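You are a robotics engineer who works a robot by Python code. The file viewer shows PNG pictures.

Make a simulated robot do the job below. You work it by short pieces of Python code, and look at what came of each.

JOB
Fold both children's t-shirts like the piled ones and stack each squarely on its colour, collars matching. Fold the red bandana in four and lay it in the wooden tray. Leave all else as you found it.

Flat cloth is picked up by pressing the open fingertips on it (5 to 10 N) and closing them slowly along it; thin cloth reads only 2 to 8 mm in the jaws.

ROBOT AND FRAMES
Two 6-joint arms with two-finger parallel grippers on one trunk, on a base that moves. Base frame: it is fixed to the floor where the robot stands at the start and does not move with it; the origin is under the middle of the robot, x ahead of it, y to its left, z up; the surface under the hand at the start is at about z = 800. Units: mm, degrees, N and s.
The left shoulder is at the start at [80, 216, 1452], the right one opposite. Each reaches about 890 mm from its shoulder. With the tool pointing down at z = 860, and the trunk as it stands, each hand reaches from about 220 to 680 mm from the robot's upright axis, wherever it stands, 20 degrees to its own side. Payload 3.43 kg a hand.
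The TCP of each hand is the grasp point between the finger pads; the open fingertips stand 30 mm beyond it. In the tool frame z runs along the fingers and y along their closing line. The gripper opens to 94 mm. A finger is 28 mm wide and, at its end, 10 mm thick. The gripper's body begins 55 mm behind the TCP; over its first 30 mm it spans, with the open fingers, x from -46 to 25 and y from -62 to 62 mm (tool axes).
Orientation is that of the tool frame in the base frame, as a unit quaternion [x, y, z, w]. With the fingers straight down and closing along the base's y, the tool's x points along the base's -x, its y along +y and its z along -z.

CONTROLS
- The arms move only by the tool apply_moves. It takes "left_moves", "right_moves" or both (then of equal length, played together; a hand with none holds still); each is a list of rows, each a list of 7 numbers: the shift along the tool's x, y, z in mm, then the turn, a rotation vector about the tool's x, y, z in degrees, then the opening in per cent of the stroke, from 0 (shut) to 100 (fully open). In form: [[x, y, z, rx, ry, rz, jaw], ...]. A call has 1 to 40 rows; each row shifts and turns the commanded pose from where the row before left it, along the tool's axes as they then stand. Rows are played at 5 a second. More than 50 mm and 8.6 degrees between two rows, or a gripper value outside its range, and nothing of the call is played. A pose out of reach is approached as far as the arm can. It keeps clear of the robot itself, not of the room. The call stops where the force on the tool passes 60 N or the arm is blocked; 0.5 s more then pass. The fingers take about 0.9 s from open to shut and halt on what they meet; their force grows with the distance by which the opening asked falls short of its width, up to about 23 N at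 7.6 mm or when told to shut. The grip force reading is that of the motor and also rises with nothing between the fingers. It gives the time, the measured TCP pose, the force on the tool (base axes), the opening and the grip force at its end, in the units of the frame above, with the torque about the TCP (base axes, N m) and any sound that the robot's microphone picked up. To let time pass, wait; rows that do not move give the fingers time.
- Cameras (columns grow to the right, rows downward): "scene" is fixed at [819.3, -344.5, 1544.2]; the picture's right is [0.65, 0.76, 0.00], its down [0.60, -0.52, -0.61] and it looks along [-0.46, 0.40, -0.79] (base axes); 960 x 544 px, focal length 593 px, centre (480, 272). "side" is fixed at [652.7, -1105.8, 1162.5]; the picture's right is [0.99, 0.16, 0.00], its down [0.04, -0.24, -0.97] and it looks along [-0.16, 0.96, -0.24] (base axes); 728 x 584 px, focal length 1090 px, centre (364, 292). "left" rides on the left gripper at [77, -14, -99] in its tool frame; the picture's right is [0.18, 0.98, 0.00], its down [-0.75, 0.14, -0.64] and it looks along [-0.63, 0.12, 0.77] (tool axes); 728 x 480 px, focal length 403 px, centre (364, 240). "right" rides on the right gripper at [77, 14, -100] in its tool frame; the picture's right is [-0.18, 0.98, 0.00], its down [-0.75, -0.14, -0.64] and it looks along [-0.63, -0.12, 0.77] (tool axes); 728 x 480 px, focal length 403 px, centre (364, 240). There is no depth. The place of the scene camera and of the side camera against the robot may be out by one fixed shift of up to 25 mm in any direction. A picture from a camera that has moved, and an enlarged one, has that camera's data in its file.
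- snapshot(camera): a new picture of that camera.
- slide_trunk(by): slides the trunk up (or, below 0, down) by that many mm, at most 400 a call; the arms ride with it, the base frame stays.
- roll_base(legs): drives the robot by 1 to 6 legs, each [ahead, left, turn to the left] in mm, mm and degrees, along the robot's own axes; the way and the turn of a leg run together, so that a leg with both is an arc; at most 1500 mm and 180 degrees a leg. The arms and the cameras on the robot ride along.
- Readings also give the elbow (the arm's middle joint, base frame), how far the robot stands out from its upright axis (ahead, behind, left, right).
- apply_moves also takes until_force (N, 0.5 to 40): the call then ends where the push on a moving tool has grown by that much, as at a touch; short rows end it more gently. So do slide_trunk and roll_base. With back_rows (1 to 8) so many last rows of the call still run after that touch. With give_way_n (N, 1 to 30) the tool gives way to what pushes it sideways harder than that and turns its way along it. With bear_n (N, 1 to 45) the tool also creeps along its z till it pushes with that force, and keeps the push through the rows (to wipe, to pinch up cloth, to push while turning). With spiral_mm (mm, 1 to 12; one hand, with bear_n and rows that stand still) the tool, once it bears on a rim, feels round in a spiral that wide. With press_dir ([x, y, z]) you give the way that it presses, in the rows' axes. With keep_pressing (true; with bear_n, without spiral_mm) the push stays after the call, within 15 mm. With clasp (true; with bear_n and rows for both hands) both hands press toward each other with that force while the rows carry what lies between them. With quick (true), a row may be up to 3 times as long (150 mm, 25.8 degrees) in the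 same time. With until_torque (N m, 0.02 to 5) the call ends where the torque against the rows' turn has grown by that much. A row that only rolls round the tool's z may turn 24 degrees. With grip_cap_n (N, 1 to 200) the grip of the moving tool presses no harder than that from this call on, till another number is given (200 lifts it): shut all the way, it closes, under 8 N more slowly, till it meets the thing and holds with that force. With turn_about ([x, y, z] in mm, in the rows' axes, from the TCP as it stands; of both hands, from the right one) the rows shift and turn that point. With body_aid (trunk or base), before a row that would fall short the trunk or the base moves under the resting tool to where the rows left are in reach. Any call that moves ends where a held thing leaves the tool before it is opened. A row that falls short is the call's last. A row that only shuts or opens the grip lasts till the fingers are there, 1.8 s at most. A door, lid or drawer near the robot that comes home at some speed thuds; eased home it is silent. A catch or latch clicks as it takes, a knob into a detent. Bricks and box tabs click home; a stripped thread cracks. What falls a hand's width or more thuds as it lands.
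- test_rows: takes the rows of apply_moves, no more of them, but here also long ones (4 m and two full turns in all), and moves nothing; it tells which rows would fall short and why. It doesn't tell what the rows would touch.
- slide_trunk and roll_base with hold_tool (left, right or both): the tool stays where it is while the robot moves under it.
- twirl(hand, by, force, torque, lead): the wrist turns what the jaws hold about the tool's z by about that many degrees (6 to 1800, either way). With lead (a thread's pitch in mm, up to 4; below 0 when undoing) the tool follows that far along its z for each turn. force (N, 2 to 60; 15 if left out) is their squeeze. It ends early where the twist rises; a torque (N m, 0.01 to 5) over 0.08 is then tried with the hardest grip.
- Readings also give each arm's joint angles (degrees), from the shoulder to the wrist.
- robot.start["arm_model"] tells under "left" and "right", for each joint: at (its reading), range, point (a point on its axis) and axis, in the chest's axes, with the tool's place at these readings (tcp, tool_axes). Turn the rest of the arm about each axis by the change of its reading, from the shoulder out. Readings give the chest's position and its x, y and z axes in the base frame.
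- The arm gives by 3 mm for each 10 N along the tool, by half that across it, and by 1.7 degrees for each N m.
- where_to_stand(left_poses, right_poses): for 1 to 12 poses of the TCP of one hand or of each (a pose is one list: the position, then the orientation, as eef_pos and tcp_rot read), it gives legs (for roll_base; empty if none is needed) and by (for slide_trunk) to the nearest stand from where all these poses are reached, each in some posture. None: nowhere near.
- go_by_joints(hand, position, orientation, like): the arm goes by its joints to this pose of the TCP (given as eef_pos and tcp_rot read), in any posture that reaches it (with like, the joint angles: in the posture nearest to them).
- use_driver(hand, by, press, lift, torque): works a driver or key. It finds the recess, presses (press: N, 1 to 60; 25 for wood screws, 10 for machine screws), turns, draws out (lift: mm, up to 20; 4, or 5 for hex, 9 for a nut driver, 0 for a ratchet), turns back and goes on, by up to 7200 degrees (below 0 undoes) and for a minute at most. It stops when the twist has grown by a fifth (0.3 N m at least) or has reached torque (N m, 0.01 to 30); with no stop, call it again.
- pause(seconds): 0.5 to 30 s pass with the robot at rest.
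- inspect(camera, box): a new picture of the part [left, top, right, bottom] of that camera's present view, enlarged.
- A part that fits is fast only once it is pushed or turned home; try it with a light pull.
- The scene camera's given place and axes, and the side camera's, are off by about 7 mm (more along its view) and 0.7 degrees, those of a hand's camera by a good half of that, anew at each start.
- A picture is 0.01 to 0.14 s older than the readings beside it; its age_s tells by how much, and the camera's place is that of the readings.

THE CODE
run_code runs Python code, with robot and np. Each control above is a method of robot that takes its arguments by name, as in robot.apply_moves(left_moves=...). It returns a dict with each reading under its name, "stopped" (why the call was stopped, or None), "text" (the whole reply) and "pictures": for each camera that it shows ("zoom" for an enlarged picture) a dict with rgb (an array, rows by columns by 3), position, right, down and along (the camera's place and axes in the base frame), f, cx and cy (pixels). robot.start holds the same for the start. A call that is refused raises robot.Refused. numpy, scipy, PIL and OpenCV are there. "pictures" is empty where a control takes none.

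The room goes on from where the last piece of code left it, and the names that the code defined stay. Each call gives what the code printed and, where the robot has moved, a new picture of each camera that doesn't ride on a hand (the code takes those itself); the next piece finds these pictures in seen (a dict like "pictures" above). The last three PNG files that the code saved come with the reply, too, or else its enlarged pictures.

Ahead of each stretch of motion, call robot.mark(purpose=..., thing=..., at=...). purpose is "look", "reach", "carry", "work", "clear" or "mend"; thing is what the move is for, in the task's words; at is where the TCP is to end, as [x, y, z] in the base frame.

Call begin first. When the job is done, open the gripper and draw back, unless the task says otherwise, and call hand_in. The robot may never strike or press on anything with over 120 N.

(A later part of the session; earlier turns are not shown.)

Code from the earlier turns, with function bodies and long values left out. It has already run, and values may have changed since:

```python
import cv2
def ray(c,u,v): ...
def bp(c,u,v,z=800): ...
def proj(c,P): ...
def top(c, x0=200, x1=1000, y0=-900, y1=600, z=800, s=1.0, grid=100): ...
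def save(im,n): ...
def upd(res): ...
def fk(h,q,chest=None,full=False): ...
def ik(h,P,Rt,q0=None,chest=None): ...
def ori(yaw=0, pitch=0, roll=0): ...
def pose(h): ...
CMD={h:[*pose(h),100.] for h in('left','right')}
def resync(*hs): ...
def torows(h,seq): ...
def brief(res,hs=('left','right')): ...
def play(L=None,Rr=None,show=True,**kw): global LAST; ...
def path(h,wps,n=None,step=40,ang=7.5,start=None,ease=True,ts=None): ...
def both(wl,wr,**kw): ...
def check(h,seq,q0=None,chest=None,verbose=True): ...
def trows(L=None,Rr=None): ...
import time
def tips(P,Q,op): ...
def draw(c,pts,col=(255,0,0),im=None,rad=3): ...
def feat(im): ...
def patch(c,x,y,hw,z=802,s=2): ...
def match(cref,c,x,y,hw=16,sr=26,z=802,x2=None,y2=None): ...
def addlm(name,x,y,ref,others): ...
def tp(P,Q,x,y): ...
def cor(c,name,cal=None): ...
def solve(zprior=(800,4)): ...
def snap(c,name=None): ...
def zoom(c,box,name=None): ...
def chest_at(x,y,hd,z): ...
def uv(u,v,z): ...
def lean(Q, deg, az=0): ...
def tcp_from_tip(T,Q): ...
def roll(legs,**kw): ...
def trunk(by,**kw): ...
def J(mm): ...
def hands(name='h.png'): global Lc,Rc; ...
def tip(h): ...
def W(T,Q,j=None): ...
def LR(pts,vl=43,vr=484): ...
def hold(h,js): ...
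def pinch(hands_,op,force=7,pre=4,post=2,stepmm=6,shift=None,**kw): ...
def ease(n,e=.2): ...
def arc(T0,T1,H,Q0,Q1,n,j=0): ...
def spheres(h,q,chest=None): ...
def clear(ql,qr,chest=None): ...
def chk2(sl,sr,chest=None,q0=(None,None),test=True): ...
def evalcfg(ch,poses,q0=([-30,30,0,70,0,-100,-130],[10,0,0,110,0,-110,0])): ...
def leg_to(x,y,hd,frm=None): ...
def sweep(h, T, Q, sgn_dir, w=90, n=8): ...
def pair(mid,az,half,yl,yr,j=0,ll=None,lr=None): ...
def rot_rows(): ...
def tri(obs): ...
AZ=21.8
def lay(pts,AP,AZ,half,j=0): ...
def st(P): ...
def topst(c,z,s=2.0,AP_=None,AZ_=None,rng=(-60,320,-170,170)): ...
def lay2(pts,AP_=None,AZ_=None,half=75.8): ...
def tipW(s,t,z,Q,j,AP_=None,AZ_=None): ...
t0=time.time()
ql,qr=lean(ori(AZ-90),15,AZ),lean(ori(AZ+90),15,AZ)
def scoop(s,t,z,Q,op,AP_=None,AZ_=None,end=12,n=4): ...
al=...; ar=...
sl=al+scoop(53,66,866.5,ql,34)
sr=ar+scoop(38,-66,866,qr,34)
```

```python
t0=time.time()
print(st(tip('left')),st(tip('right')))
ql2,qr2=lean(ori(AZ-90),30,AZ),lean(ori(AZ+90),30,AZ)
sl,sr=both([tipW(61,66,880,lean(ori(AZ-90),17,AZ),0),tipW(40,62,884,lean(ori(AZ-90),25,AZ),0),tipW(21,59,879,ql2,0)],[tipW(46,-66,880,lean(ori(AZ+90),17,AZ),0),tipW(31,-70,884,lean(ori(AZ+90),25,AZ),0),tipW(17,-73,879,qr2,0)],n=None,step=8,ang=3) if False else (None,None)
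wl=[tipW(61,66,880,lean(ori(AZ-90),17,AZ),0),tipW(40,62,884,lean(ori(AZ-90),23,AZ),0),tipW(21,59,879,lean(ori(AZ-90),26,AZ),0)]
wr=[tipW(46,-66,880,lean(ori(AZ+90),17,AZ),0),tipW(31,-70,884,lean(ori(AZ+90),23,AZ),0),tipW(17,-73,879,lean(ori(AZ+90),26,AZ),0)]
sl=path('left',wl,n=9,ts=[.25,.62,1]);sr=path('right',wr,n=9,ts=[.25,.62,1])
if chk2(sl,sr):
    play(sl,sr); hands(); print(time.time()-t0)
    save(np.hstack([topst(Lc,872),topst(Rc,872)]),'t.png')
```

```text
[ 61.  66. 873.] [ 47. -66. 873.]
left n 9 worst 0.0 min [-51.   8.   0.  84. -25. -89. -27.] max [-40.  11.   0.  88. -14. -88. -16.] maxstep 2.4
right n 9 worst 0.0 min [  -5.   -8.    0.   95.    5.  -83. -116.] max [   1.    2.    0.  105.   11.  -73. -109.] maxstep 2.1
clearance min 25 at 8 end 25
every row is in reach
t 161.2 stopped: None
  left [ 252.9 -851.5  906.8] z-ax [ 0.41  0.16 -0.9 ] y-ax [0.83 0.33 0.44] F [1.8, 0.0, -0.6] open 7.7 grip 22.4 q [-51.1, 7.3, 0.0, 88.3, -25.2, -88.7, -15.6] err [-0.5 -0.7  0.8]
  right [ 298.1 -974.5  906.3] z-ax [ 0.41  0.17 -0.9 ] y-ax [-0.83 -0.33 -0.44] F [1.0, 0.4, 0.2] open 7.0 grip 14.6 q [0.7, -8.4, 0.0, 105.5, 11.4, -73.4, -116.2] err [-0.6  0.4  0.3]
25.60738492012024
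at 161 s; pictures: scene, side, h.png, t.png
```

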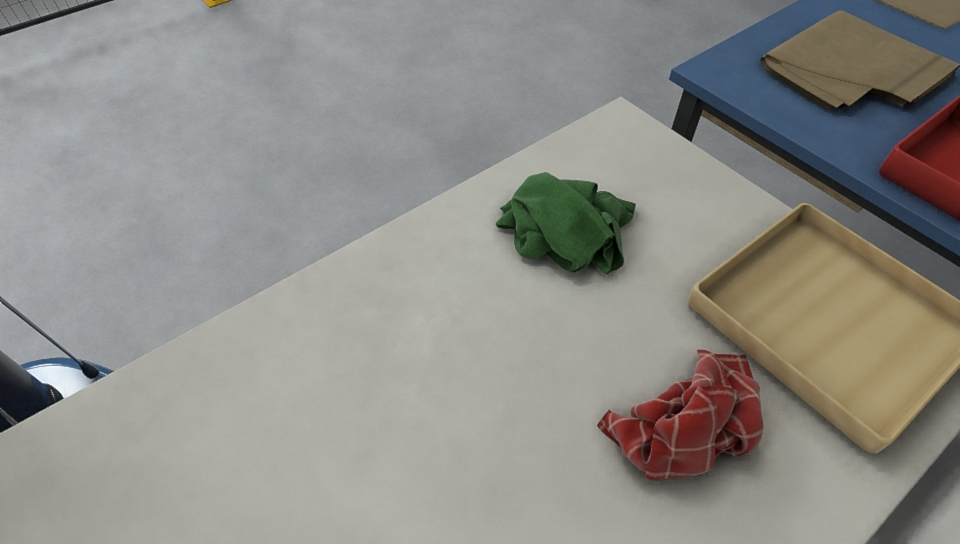

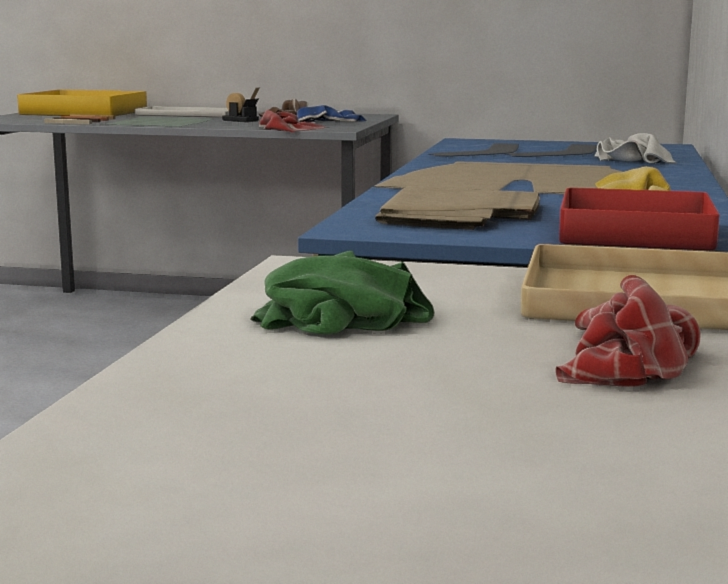

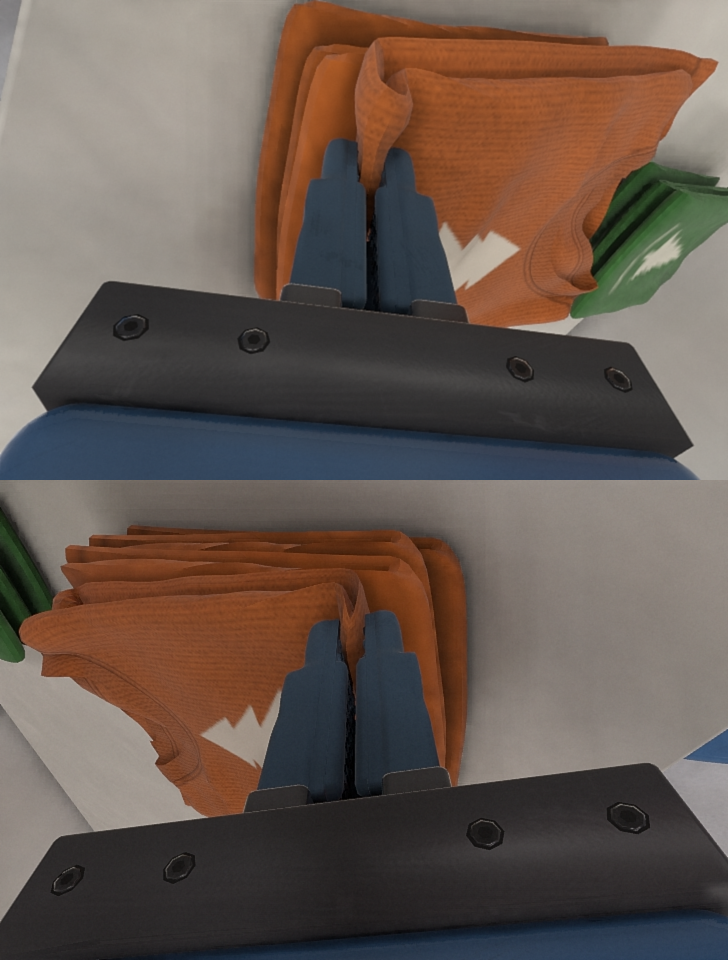

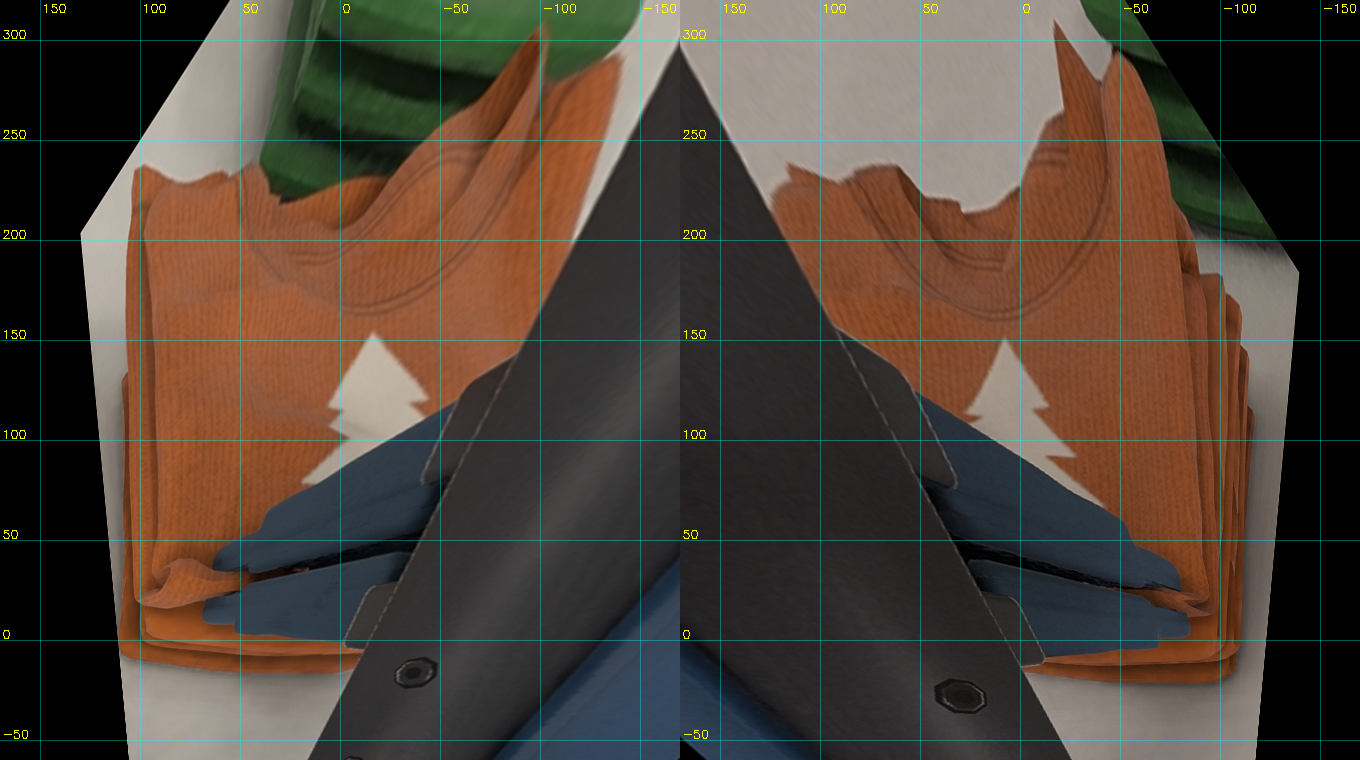

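```python
resync(); t0=time.time()
print('neckR',st(tri([(Lc,(597,285)),(Rc,(42,193))])[0]),'shR',st(tri([(Lc,(575,315)),(Rc,(20,143))])[0]),'neckL',st(tri([(Lc,(655,150)),(Rc,(155,283))])[0]))
robot.mark(purpose="clear",thing="folded orange t-shirt",at=[290,-830,965])
ql,qr=lean(ori(AZ-90),26,AZ),lean(ori(AZ+90),26,AZ)
pl,pr=pose('left')[0],pose('right')[0]
st0={h:[CMD[h][0],CMD[h][1],J(28)] for h in CMD}
wl=[tipW(14,59,900,lean(ori(AZ-90),24,AZ),J(28)),tipW(30,62,930,lean(ori(AZ-90),20,AZ),J(20)),tipW(70,64,935,lean(ori(AZ-90),16,AZ),0)]
wr=[tipW(10,-73,900,lean(ori(AZ+90),24,AZ),J(28)),tipW(26,-72,930,lean(ori(AZ+90),20,AZ),J(20)),tipW(66,-70,935,lean(ori(AZ+90),16,AZ),0)]
sl=hold('left',[J(28)]*2)+path('left',wl,start=st0['left'],n=7);sr=hold('right',[J(28)]*2)+path('right',wr,start=st0['right'],n=7)
sl=[(p,q,j if j>J(13) else 0) for p,q,j in sl];sr=[(p,q,j if j>J(13) else 0) for p,q,j in sr]
if chk2(sl,sr):
    play(sl,sr); hands(); print(time.time()-t0)
    save(np.hstack([topst(Lc,878),topst(Rc,878)]),'t.png')
```

```text
neckR [227. -47. 897.] shR [222. -77. 895.] neckL [224.  52. 876.]
left n 9 worst 0.0 min [-51.   7.   0.  88. -25. -99. -29.] max [-39.  12.   0.  97. -15. -89. -16.] maxstep 3.4
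right n 9 worst 0.0 min [  -5.   -8.    0.  103.    5.  -93. -116.] max [   1.    5.    0.  111.   11.  -73. -108.] maxstep 5.6
clearance min 25 at 0 end 30
every row is in reach
t 163.9 stopped: None
  left [ 302.  -824.9  963.4] z-ax [ 0.26  0.1  -0.96] y-ax [0.89 0.36 0.27] F [-0.2, -1.8, -1.2] open 0.0 grip 18.1 q [-39.2, 12.1, 0.0, 94.5, -14.3, -98.9, -29.5] err [ 0.5  1.3 -0.4]
  right [ 348.  -952.4  963.3] z-ax [ 0.25  0.1  -0.96] y-ax [-0.89 -0.36 -0.27] F [-0.7, 0.6, -0.9] open 0.0 grip 17.8 q [-5.3, 5.5, 0.0, 103.0, 5.1, -93.5, -108.2] err [ 0.4 -0.3 -0.5]
21.483856201171875
at 164 s; pictures: scene, side, h.png, t.png
```

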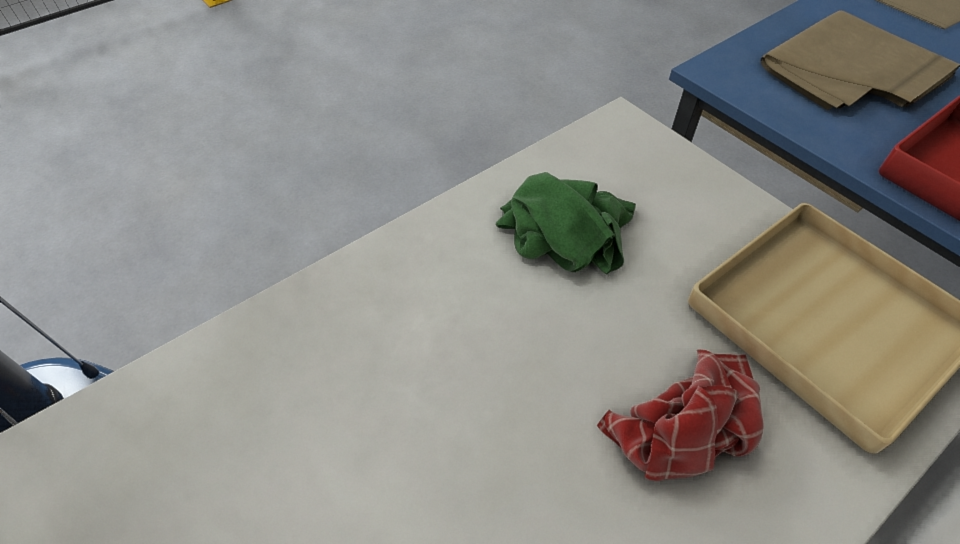

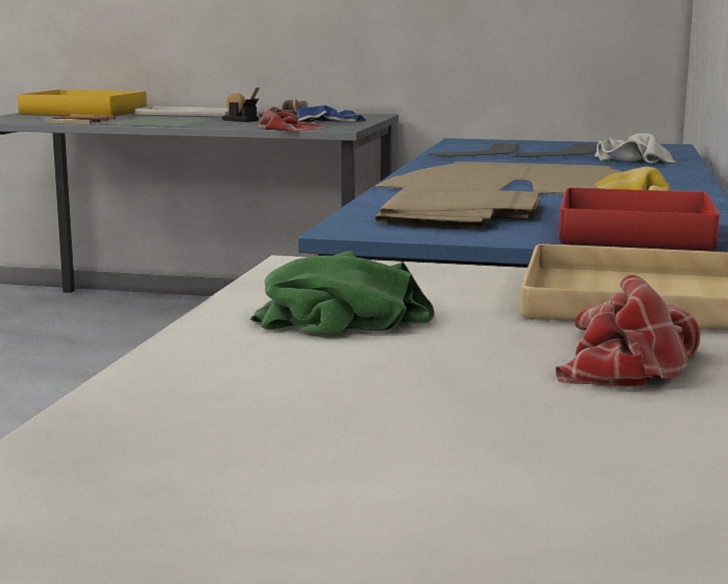

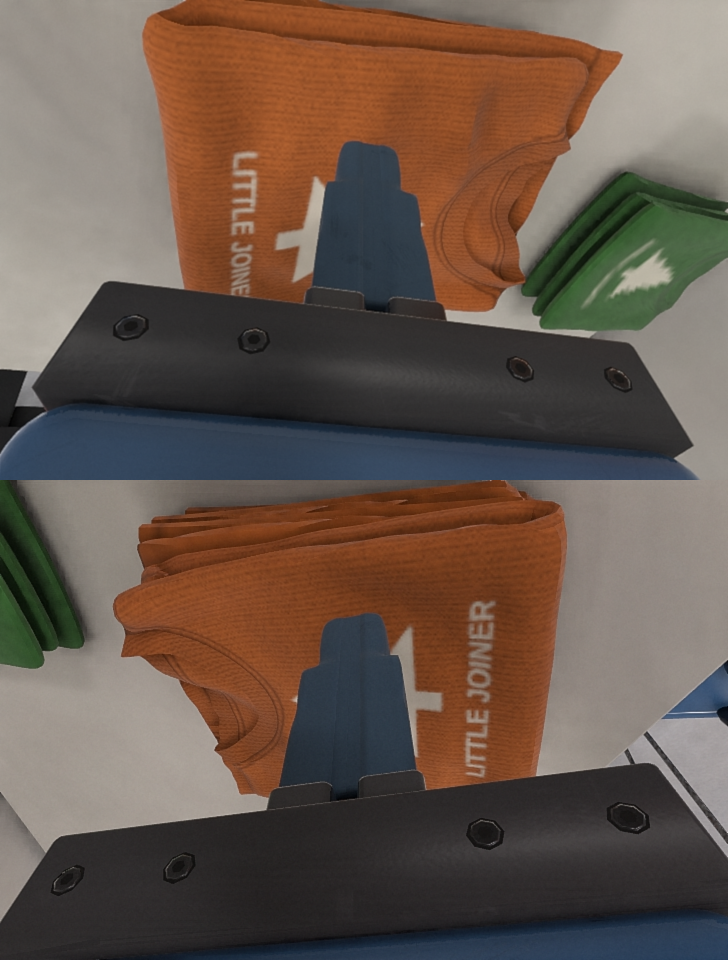

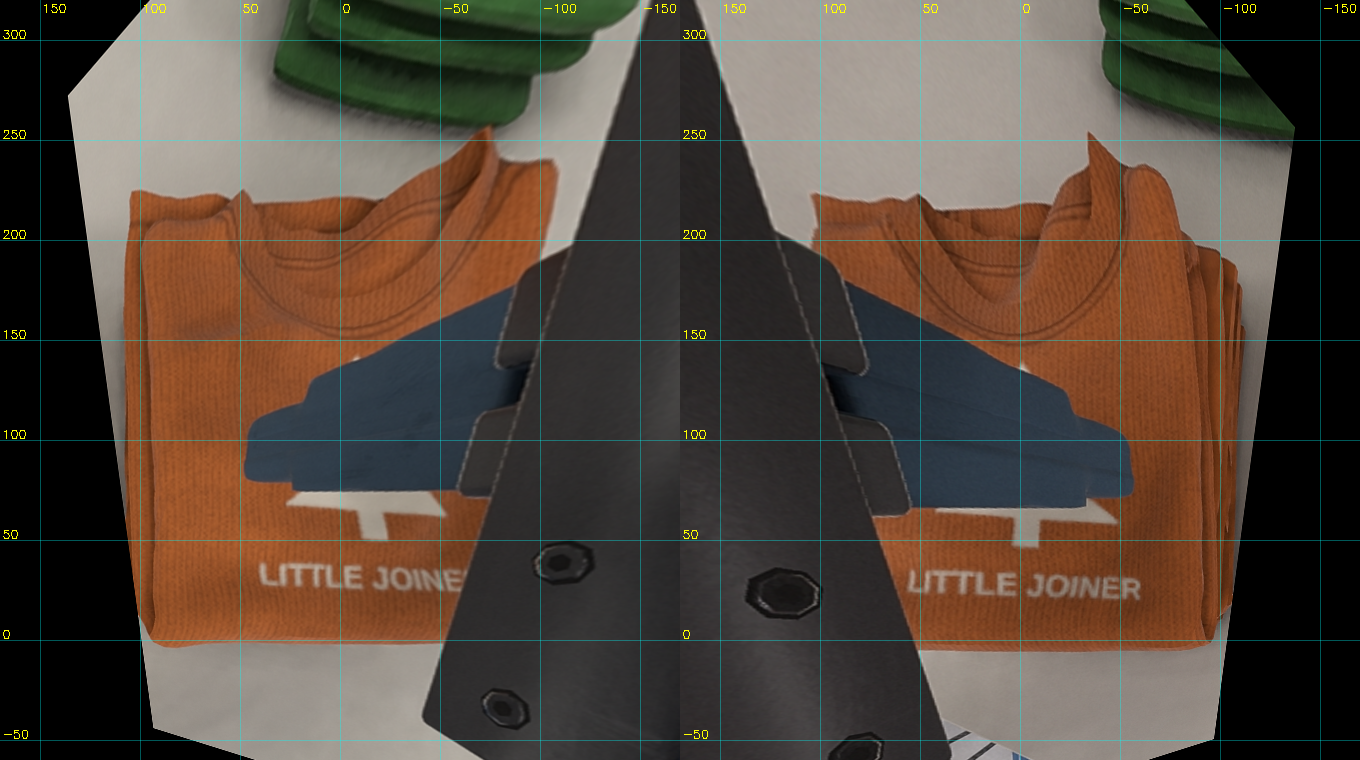

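```python
resync(); t0=time.time()
robot.mark(purpose="work",thing="folded orange t-shirt: pat the shoulder flat",at=[485,-890,897])
q=lambda a:lean(ori(AZ+90),a,AZ)
sr=path('right',[tipW(165,-64,915,q(10),0),tipW(198,-62,888,q(6),0),tipW(212,-62,870,q(4),0)],step=20)
sr+=[tipW(216,-62,866,q(4),0),tipW(219,-62,865,q(4),0),tipW(219,-62,872,q(4),0)]
sr+=path('right',[tipW(215,-64,905,q(5),0),tipW(160,-80,985,q(10),0)],start=sr[-1],step=32)
sl=path('left',[tipW(100,110,985,lean(ori(AZ-90),12,AZ),0)],n=len(sr))
if chk2(sl,sr):
    play(sl,sr); hands(); print(time.time()-t0)
    save(np.hstack([topst(Lc,876),topst(Rc,876)]),'t.png')
```

```text
left n 17 worst 0.0 min [ -39.   12.    0.   95.  -14. -109.  -39.] max [-31.  12.   0. 105. -10. -99. -30.] maxstep 0.8
right n 17 worst 0.0 min [ -13.    7.    0.   30.    1. -101. -108.] max [  -6.   44.    0.  101.    5.  -71. -102.] maxstep 13.9
clearance min 17 at 7 end 70
every row is in reach
t 167.8 stopped: None
  left [ 313.4 -771.8 1014.4] z-ax [ 0.2   0.08 -0.98] y-ax [0.91 0.36 0.21] F [0.9, 0.7, 0.3] open 0.0 grip 17.7 q [-31.0, 11.8, 0.0, 104.9, -10.7, -109.4, -38.8] err [-0.8 -0.3  0.1]
  right [ 439.9 -926.  1015.1] z-ax [ 0.17  0.07 -0.98] y-ax [-0.91 -0.37 -0.18] F [-0.9, -0.7, -1.2] open 0.0 grip 18.0 q [-8.5, 24.9, 0.0, 85.8, 3.0, -100.6, -105.2] err [-1.5 -0.7  0.6]
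23.920669317245483
at 168 s; pictures: scene, side, h.png, t.png
```

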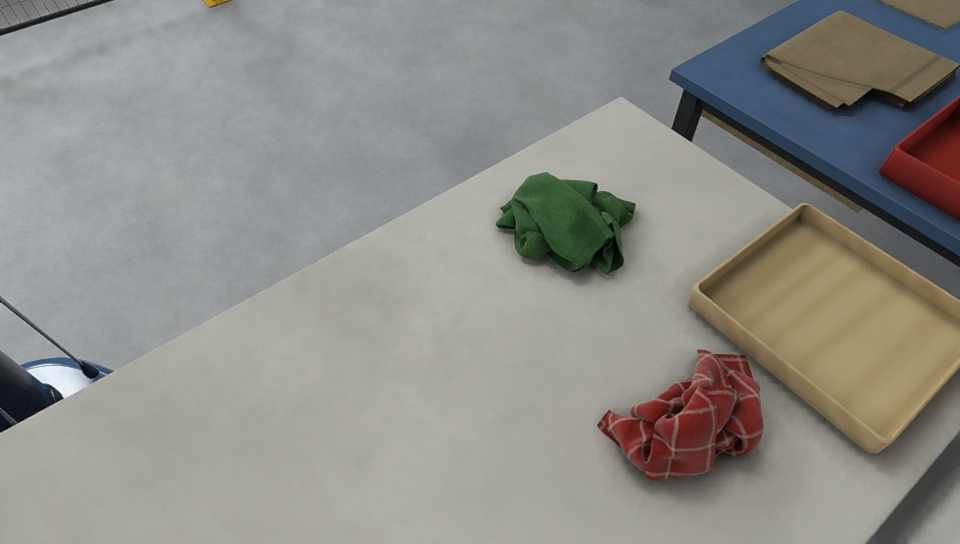

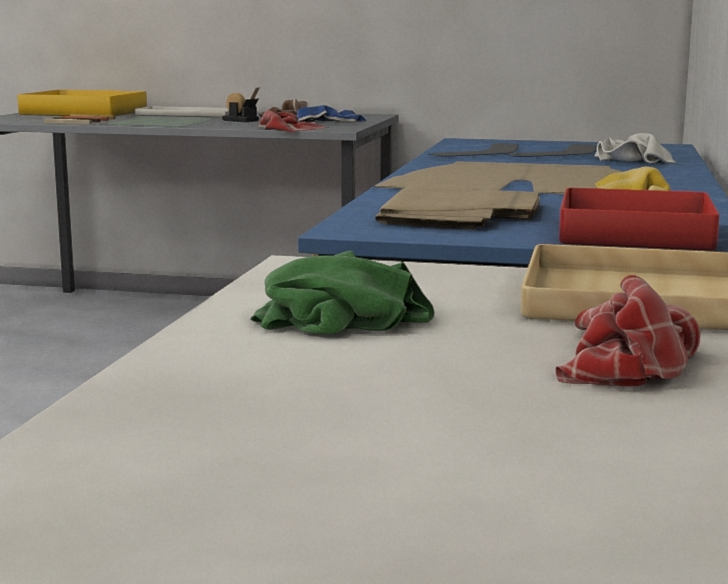

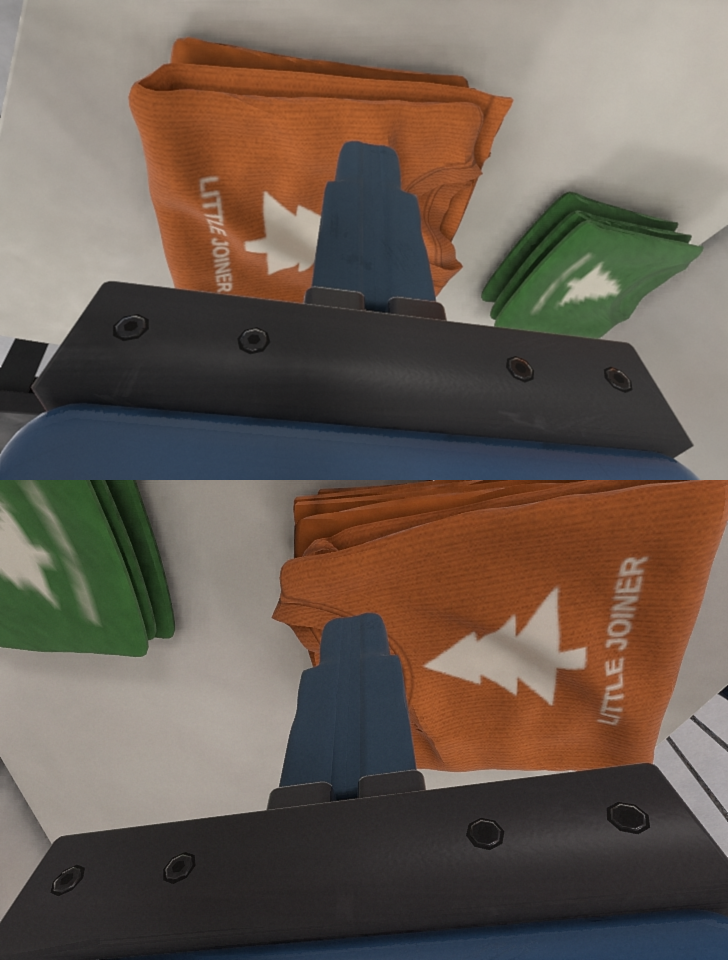

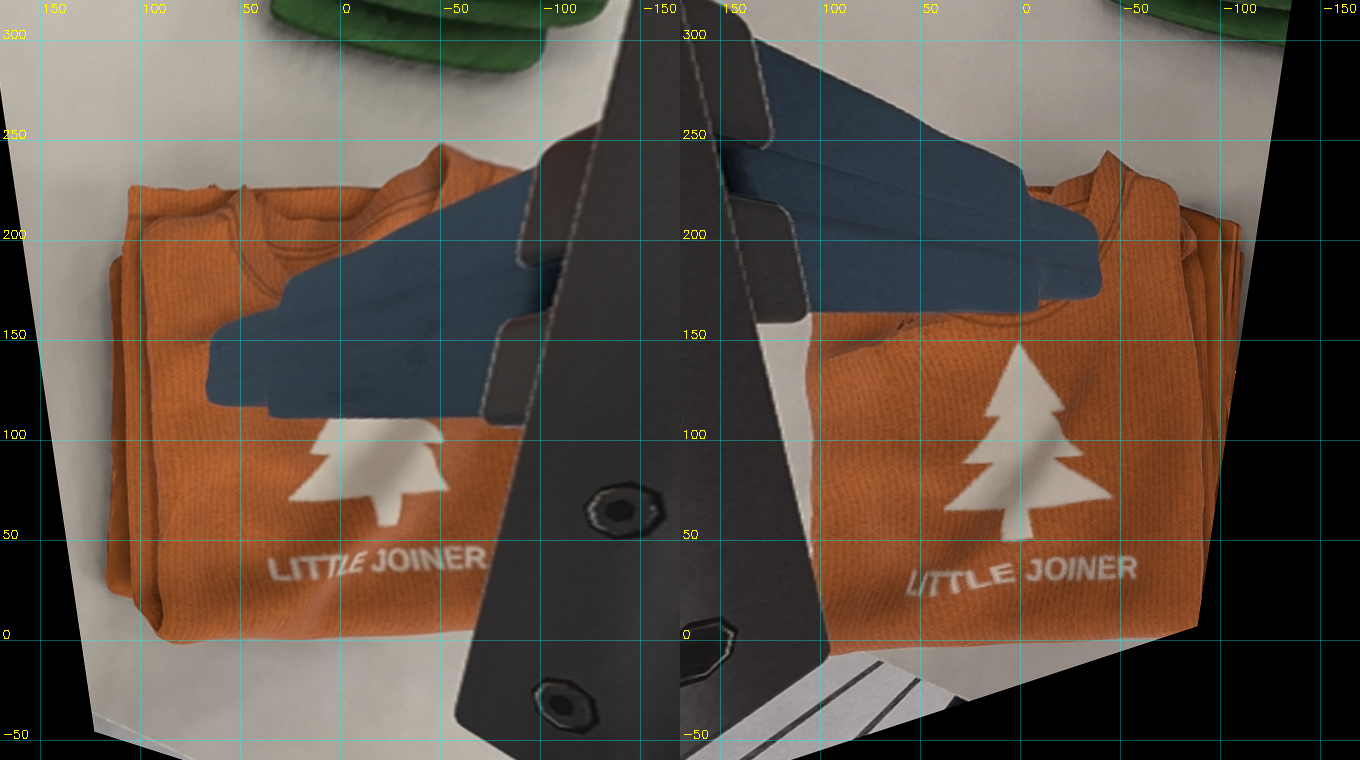

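```python
t0=time.time()
GA,GB=Lc,Rc
g1=zoom('scene',[485,160,650,285],'z0.png'); g2=zoom('side',[240,235,445,350],'z1.png')
robot.mark(purpose="reach",thing="green t-shirt",at=[400,220,900])
roll([leg_to(-25,60,-3)]); print(tip('left'),tip('right'))
hands(); print(time.time()-t0)
```

```text
None [-26.9, 52.8, -2.5] [-25.7, 53.6, 1451.9]
[452.14646332  56.00610144 985.04595334] [577.75084875 -98.2633931  985.10552869]
6.044553279876709
at 172 s; pictures: scene, side, z0.png, z1.png, h.png
```

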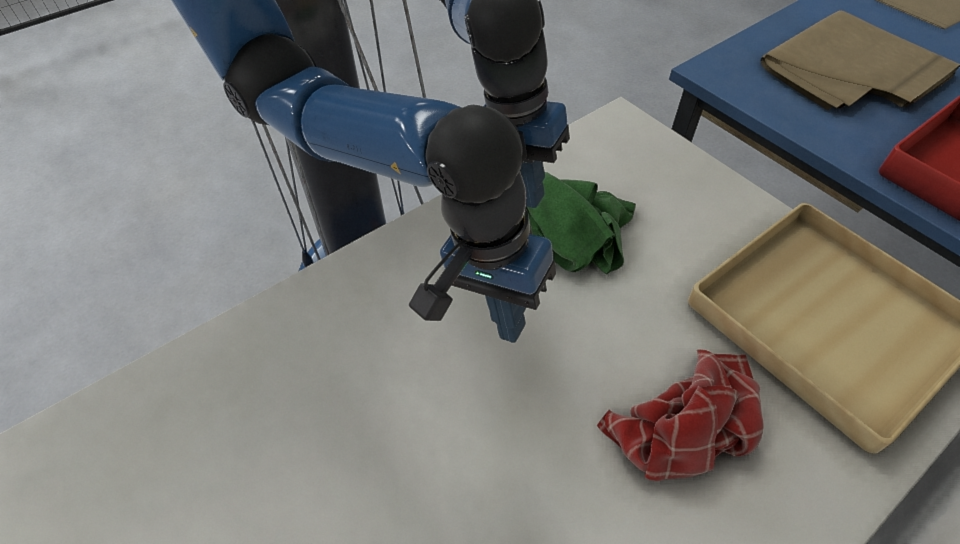

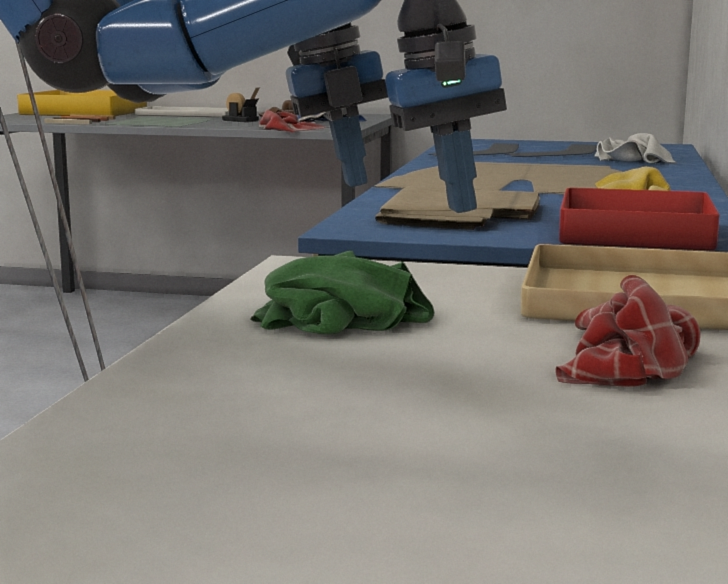

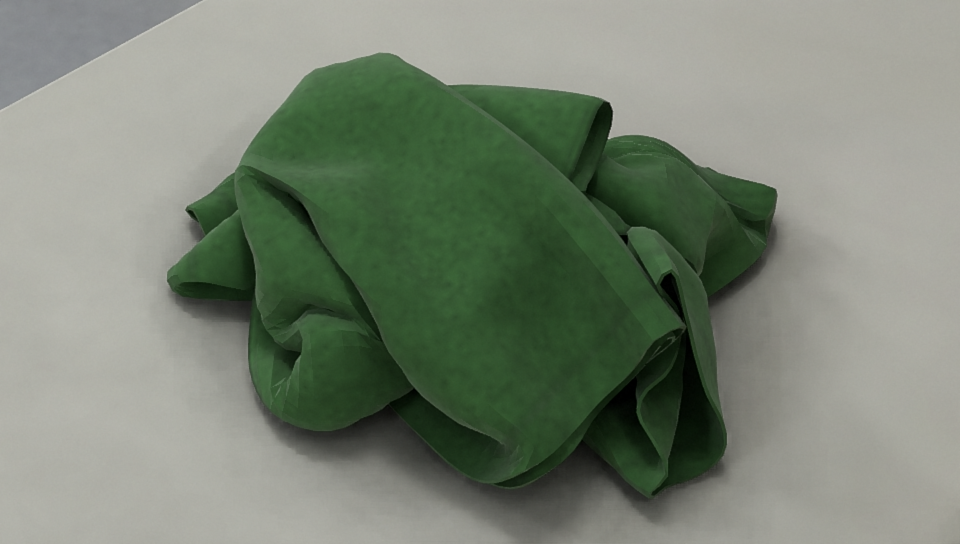

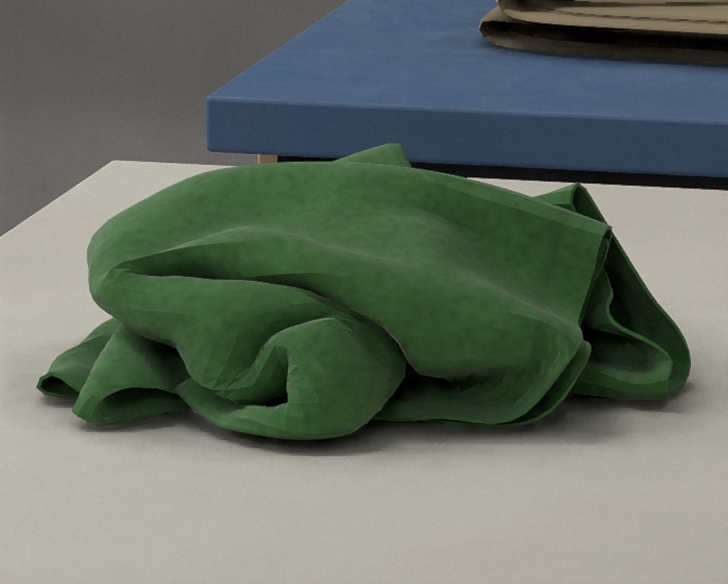

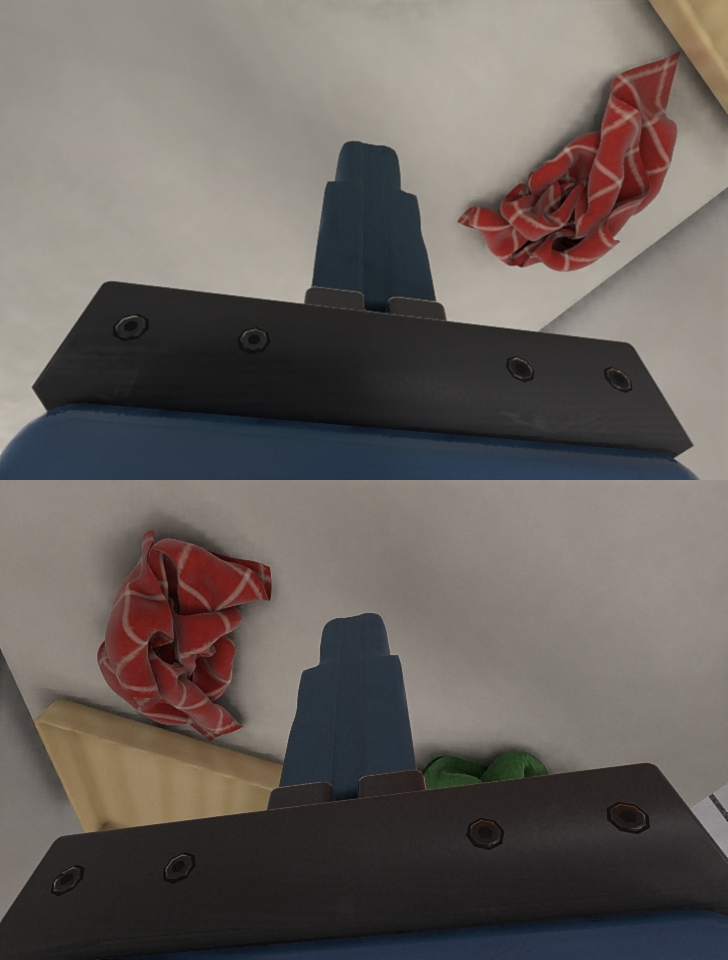

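```python
resync(); t0=time.time()
BL,BR=Lc,Rc
sl,sr=both([W([395,300,975],lean(ori(-90),8,0),J(40))],[W([470,-260,985],lean(ori(85),10,0),J(40))],step=40)
if chk2(sl,sr):
    play(sl,sr); hands(); print(time.time()-t0)
    zoom('left',[170,0,560,260],'z.png')
```

```text
left n 7 worst 0.0 min [ -29.   -5.    0.  107.  -10. -111.  -96.] max [   9.   10.    0.  124.    1. -110.  -42.] maxstep 11.3
right n 7 worst 0.0 min [  -8.   10.    0.   88.    2. -108. -105.] max [  11.   24.    0.  108.    3. -101.  -98.] maxstep 4.8
clearance min 93 at 0 end 327
every row is in reach
t 174.8 stopped: None
  left [ 390.6  301.  1003.9] z-ax [ 0.14 -0.01 -0.99] y-ax [0.99 0.   0.14] F [0.3, -0.5, 0.0] open 40.0 grip 0.1 q [9.4, -5.3, 0.0, 123.9, 1.3, -110.5, -96.1] err [-0.2  1.  -0.8]
  right [ 464.8 -258.  1015.1] z-ax [ 0.17 -0.   -0.99] y-ax [-0.98  0.09 -0.17] F [0.0, 0.3, 0.1] open 40.3 grip 0.1 q [11.0, 10.0, 0.0, 107.9, 2.3, -108.3, -97.8] err [0.  2.  0.6]
2.5377936363220215
at 175 s; pictures: scene, side, h.png, z.png
```

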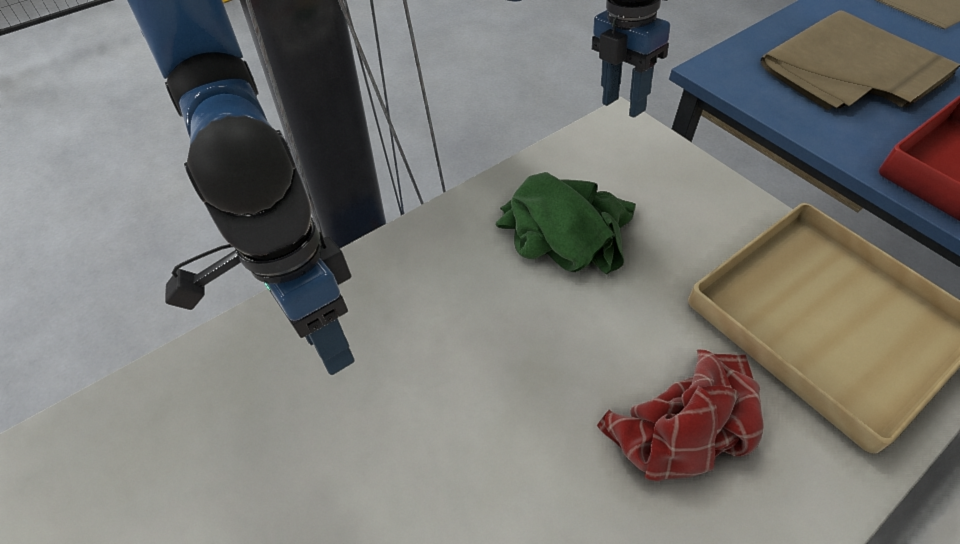

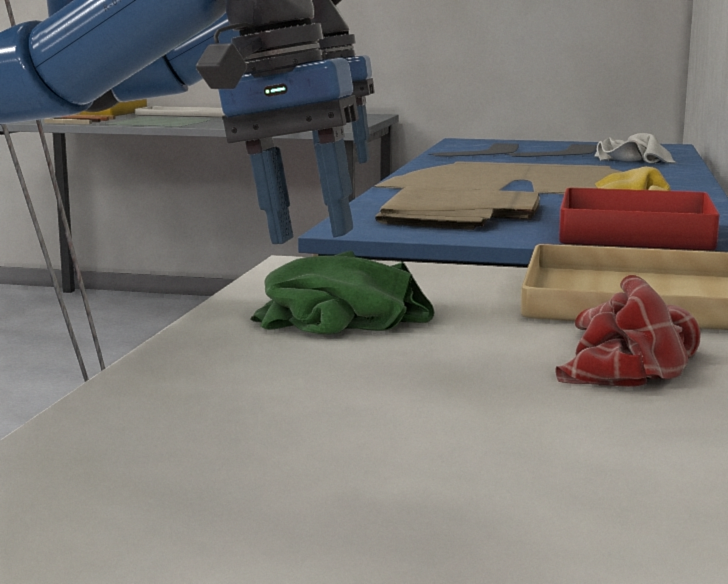

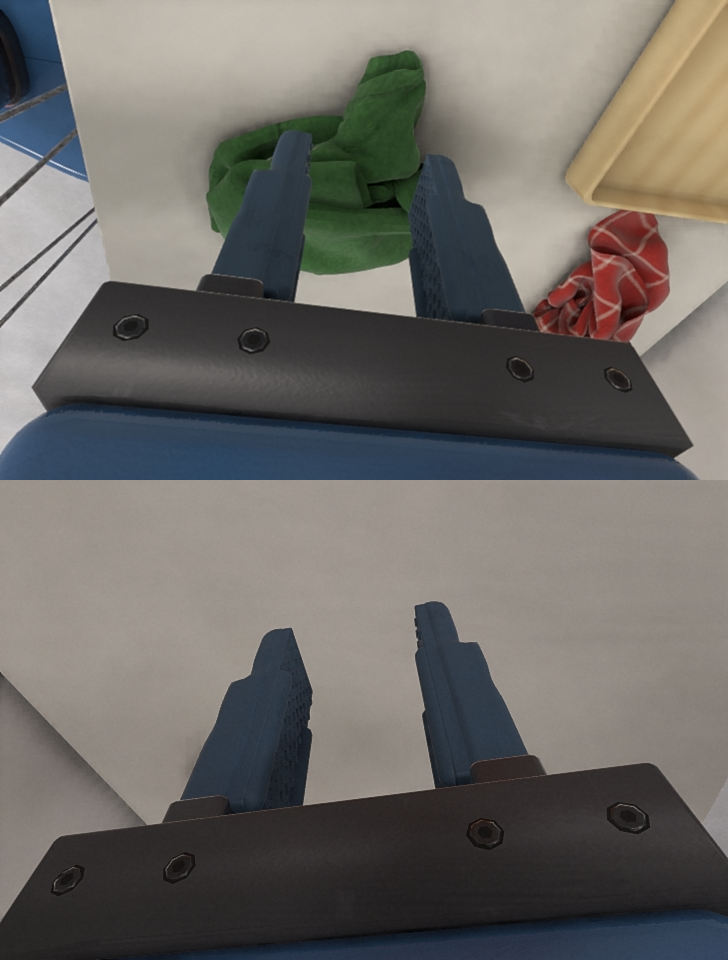

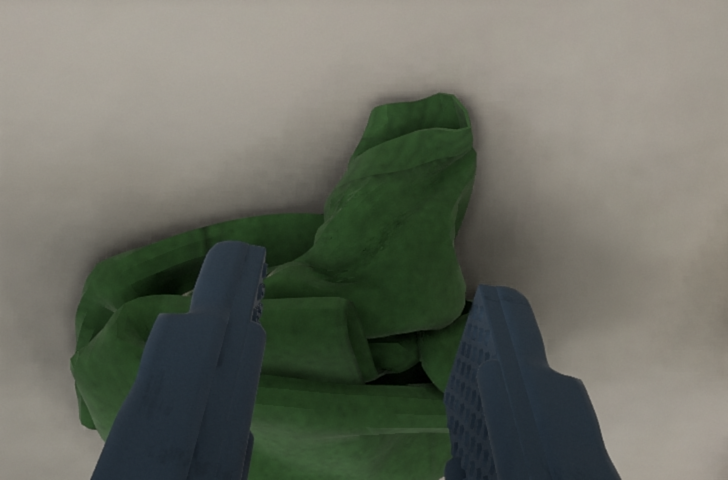

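```python
def enh(im,clip=3.0):
    g=im[...,1]; c=cv2.createCLAHE(clip,(4,4)).apply(cv2.GaussianBlur(g,(0,0),0.8))
    f=(c.astype(np.float32)/np.maximum(g,8))[...,None]
    return np.clip(im*f*0.5+c[...,None]*0.5,0,255).astype(np.uint8)
def zavg(cam,box,n=1):
    z=zoom(cam,box); return z
a=zoom('left',[300,40,460,150]); b=zoom('left',[290,120,450,230]); c=zoom('left',[190,105,330,245]); d=zoom('scene',[575,175,645,245])
save(np.vstack([enh(a['rgb']),enh(b['rgb'])]),'z0.png'); save(enh(c['rgb']),'z1.png'); save(enh(d['rgb']),'z2.png')
```

```text
at 175 s; pictures: z0.png, z1.png, z2.png
```

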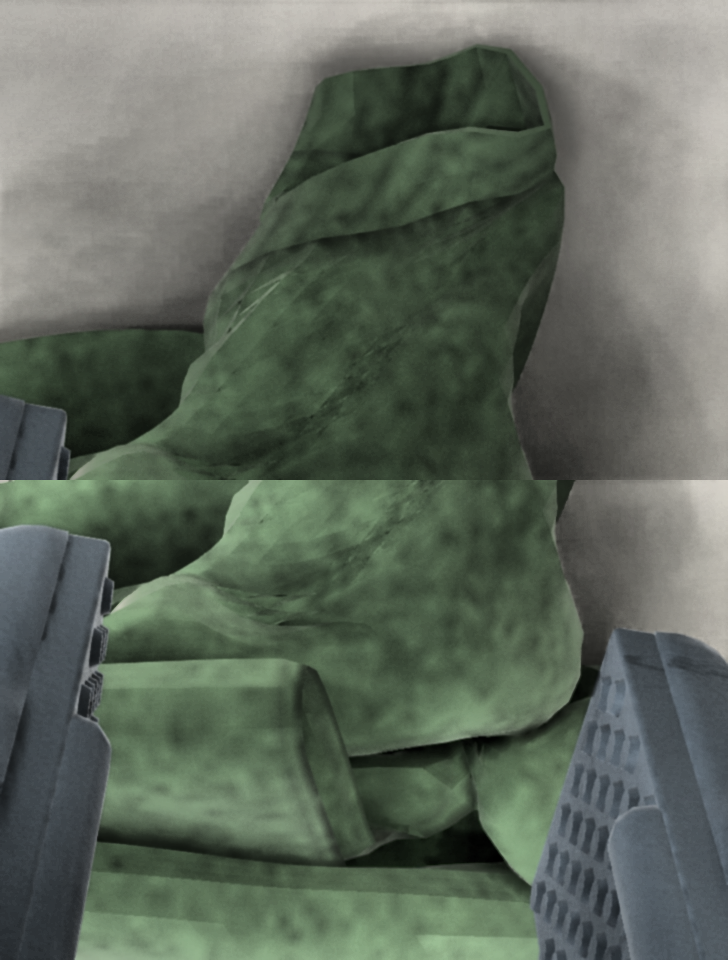

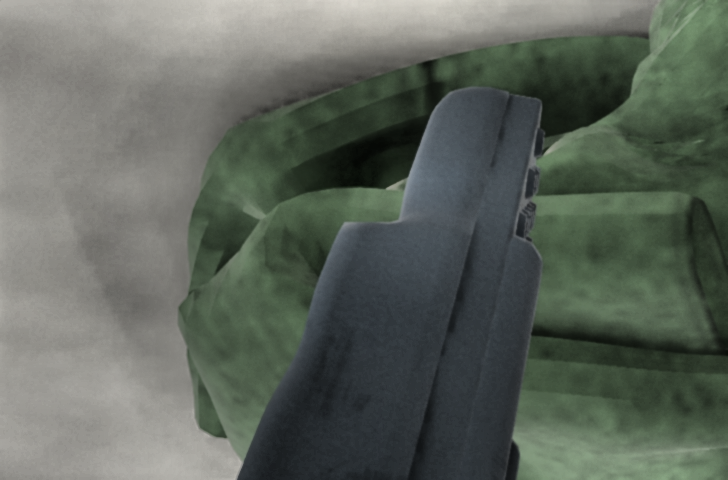

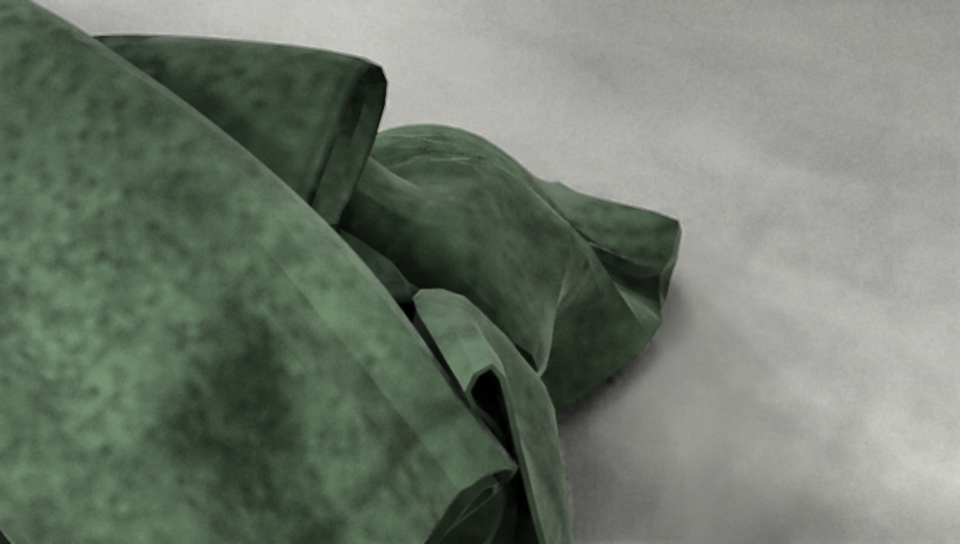

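```python
for nm,pa,pd in[('neck conv',(a,(551,127)),(660,322)),('back corner',(a,(500,48)),(680,222)),('back left',(a,(320,80)),(560,183)),('band bottom',(a,(563,180)),(655,335)),('bump',(b,(578,200)),(543,372)),('seam mid',(a,(513,390)),(568,275))]:
    print(nm,tri([pa,(d,pd)]))
# epipolar lines of left-camera points in the scene zoom
im=enh(d['rgb'])
for col,(cc,p) in zip([(255,0,0),(255,255,0),(0,255,255),(255,0,255),(255,255,255)],[(a,(551,127)),(a,(563,200)),(a,(513,390)),(b,(578,200)),(a,(500,48))]):
    for z in(801,811,821,831,841,851,861):
        u,v=proj(d,bp(cc,*p,z)); cv2.circle(im,(int(u),int(v)),3,col,-1); 
        if z in(801,831): cv2.putText(im,str(z),(int(u)+4,int(v)),0,.4,col,1)
save(im,'z.png')
```

```text
neck conv (array([467.6, 289.2, 801.6]), array([0.9, 0.9]))
back corner (array([454.4, 304.2, 812.1]), array([1.7, 1.7]))
back left (array([427.9, 295.2, 810.2]), array([2.5, 2.5]))
band bottom (array([471. , 282.1, 805.4]), array([0.8, 0.8]))
bump (array([475.5, 229.3, 836.2]), array([1.5, 1.5]))
seam mid (array([462. , 256.5, 834.5]), array([0.8, 0.8]))
at 175 s; pictures: z.png
```

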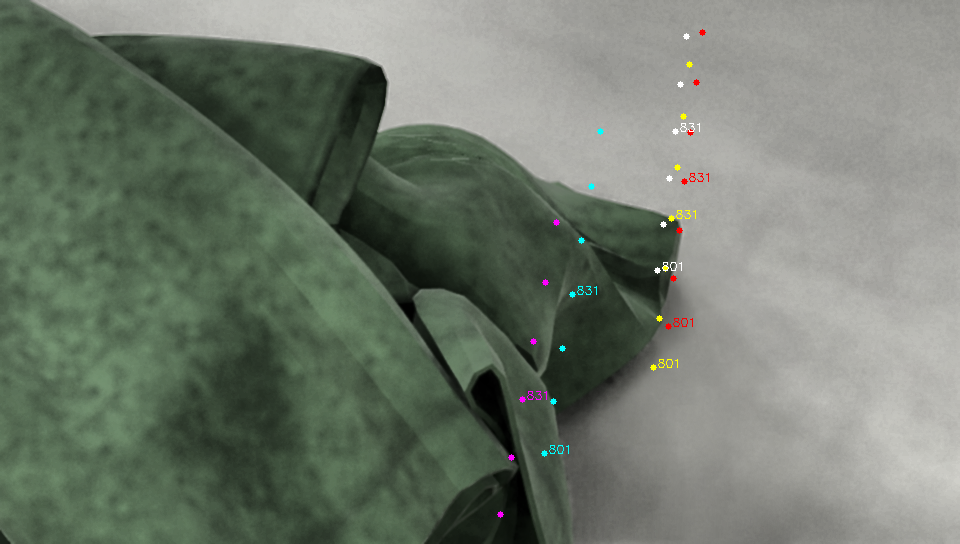

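```python
resync(); t0=time.time()
robot.mark(purpose="reach",thing="green t-shirt: shoulder seam by the collar",at=[463,262,835])
Qg=ori(-90)
sl=path('left',[W([455,268,885],lean(Qg,2,0),J(40)),W([463,262,855],Qg,J(40))],step=32)
if chk2(sl,hold('right',[J(40)]*len(sl))):
    play(sl); hands()
    z=zoom('left',[200,0,540,225]); im=enh(z['rgb']); save(draw(z,tips(np.array([463,262,833.]),Qg,40),im=im),'z.png')
```

```text
left n 6 worst 0.0 min [   2.   -4.    0.   89.   -0. -110.  -95.] max [  8.   7.   0. 121.   1. -95. -89.] maxstep 7.8
right n 6 worst 0.0 min [  11.   10.    0.  108.    2. -108.  -98.] max [  11.   10.    0.  108.    2. -108.  -98.] maxstep 0.0
clearance min 327 at 0 end 327
every row is in reach
t 177.2 stopped: None
  left [464.9 262.8 885.8] z-ax [ 0.  0. -1.] y-ax [ 1. -0.  0.] F [0.2, -0.2, -0.3] open 40.0 grip 0.0 q [2.0, 7.0, 0.0, 88.6, -0.2, -95.4, -89.4] err [1.9 0.8 0.8]
at 177 s; pictures: scene, side, h.png, z.png
```

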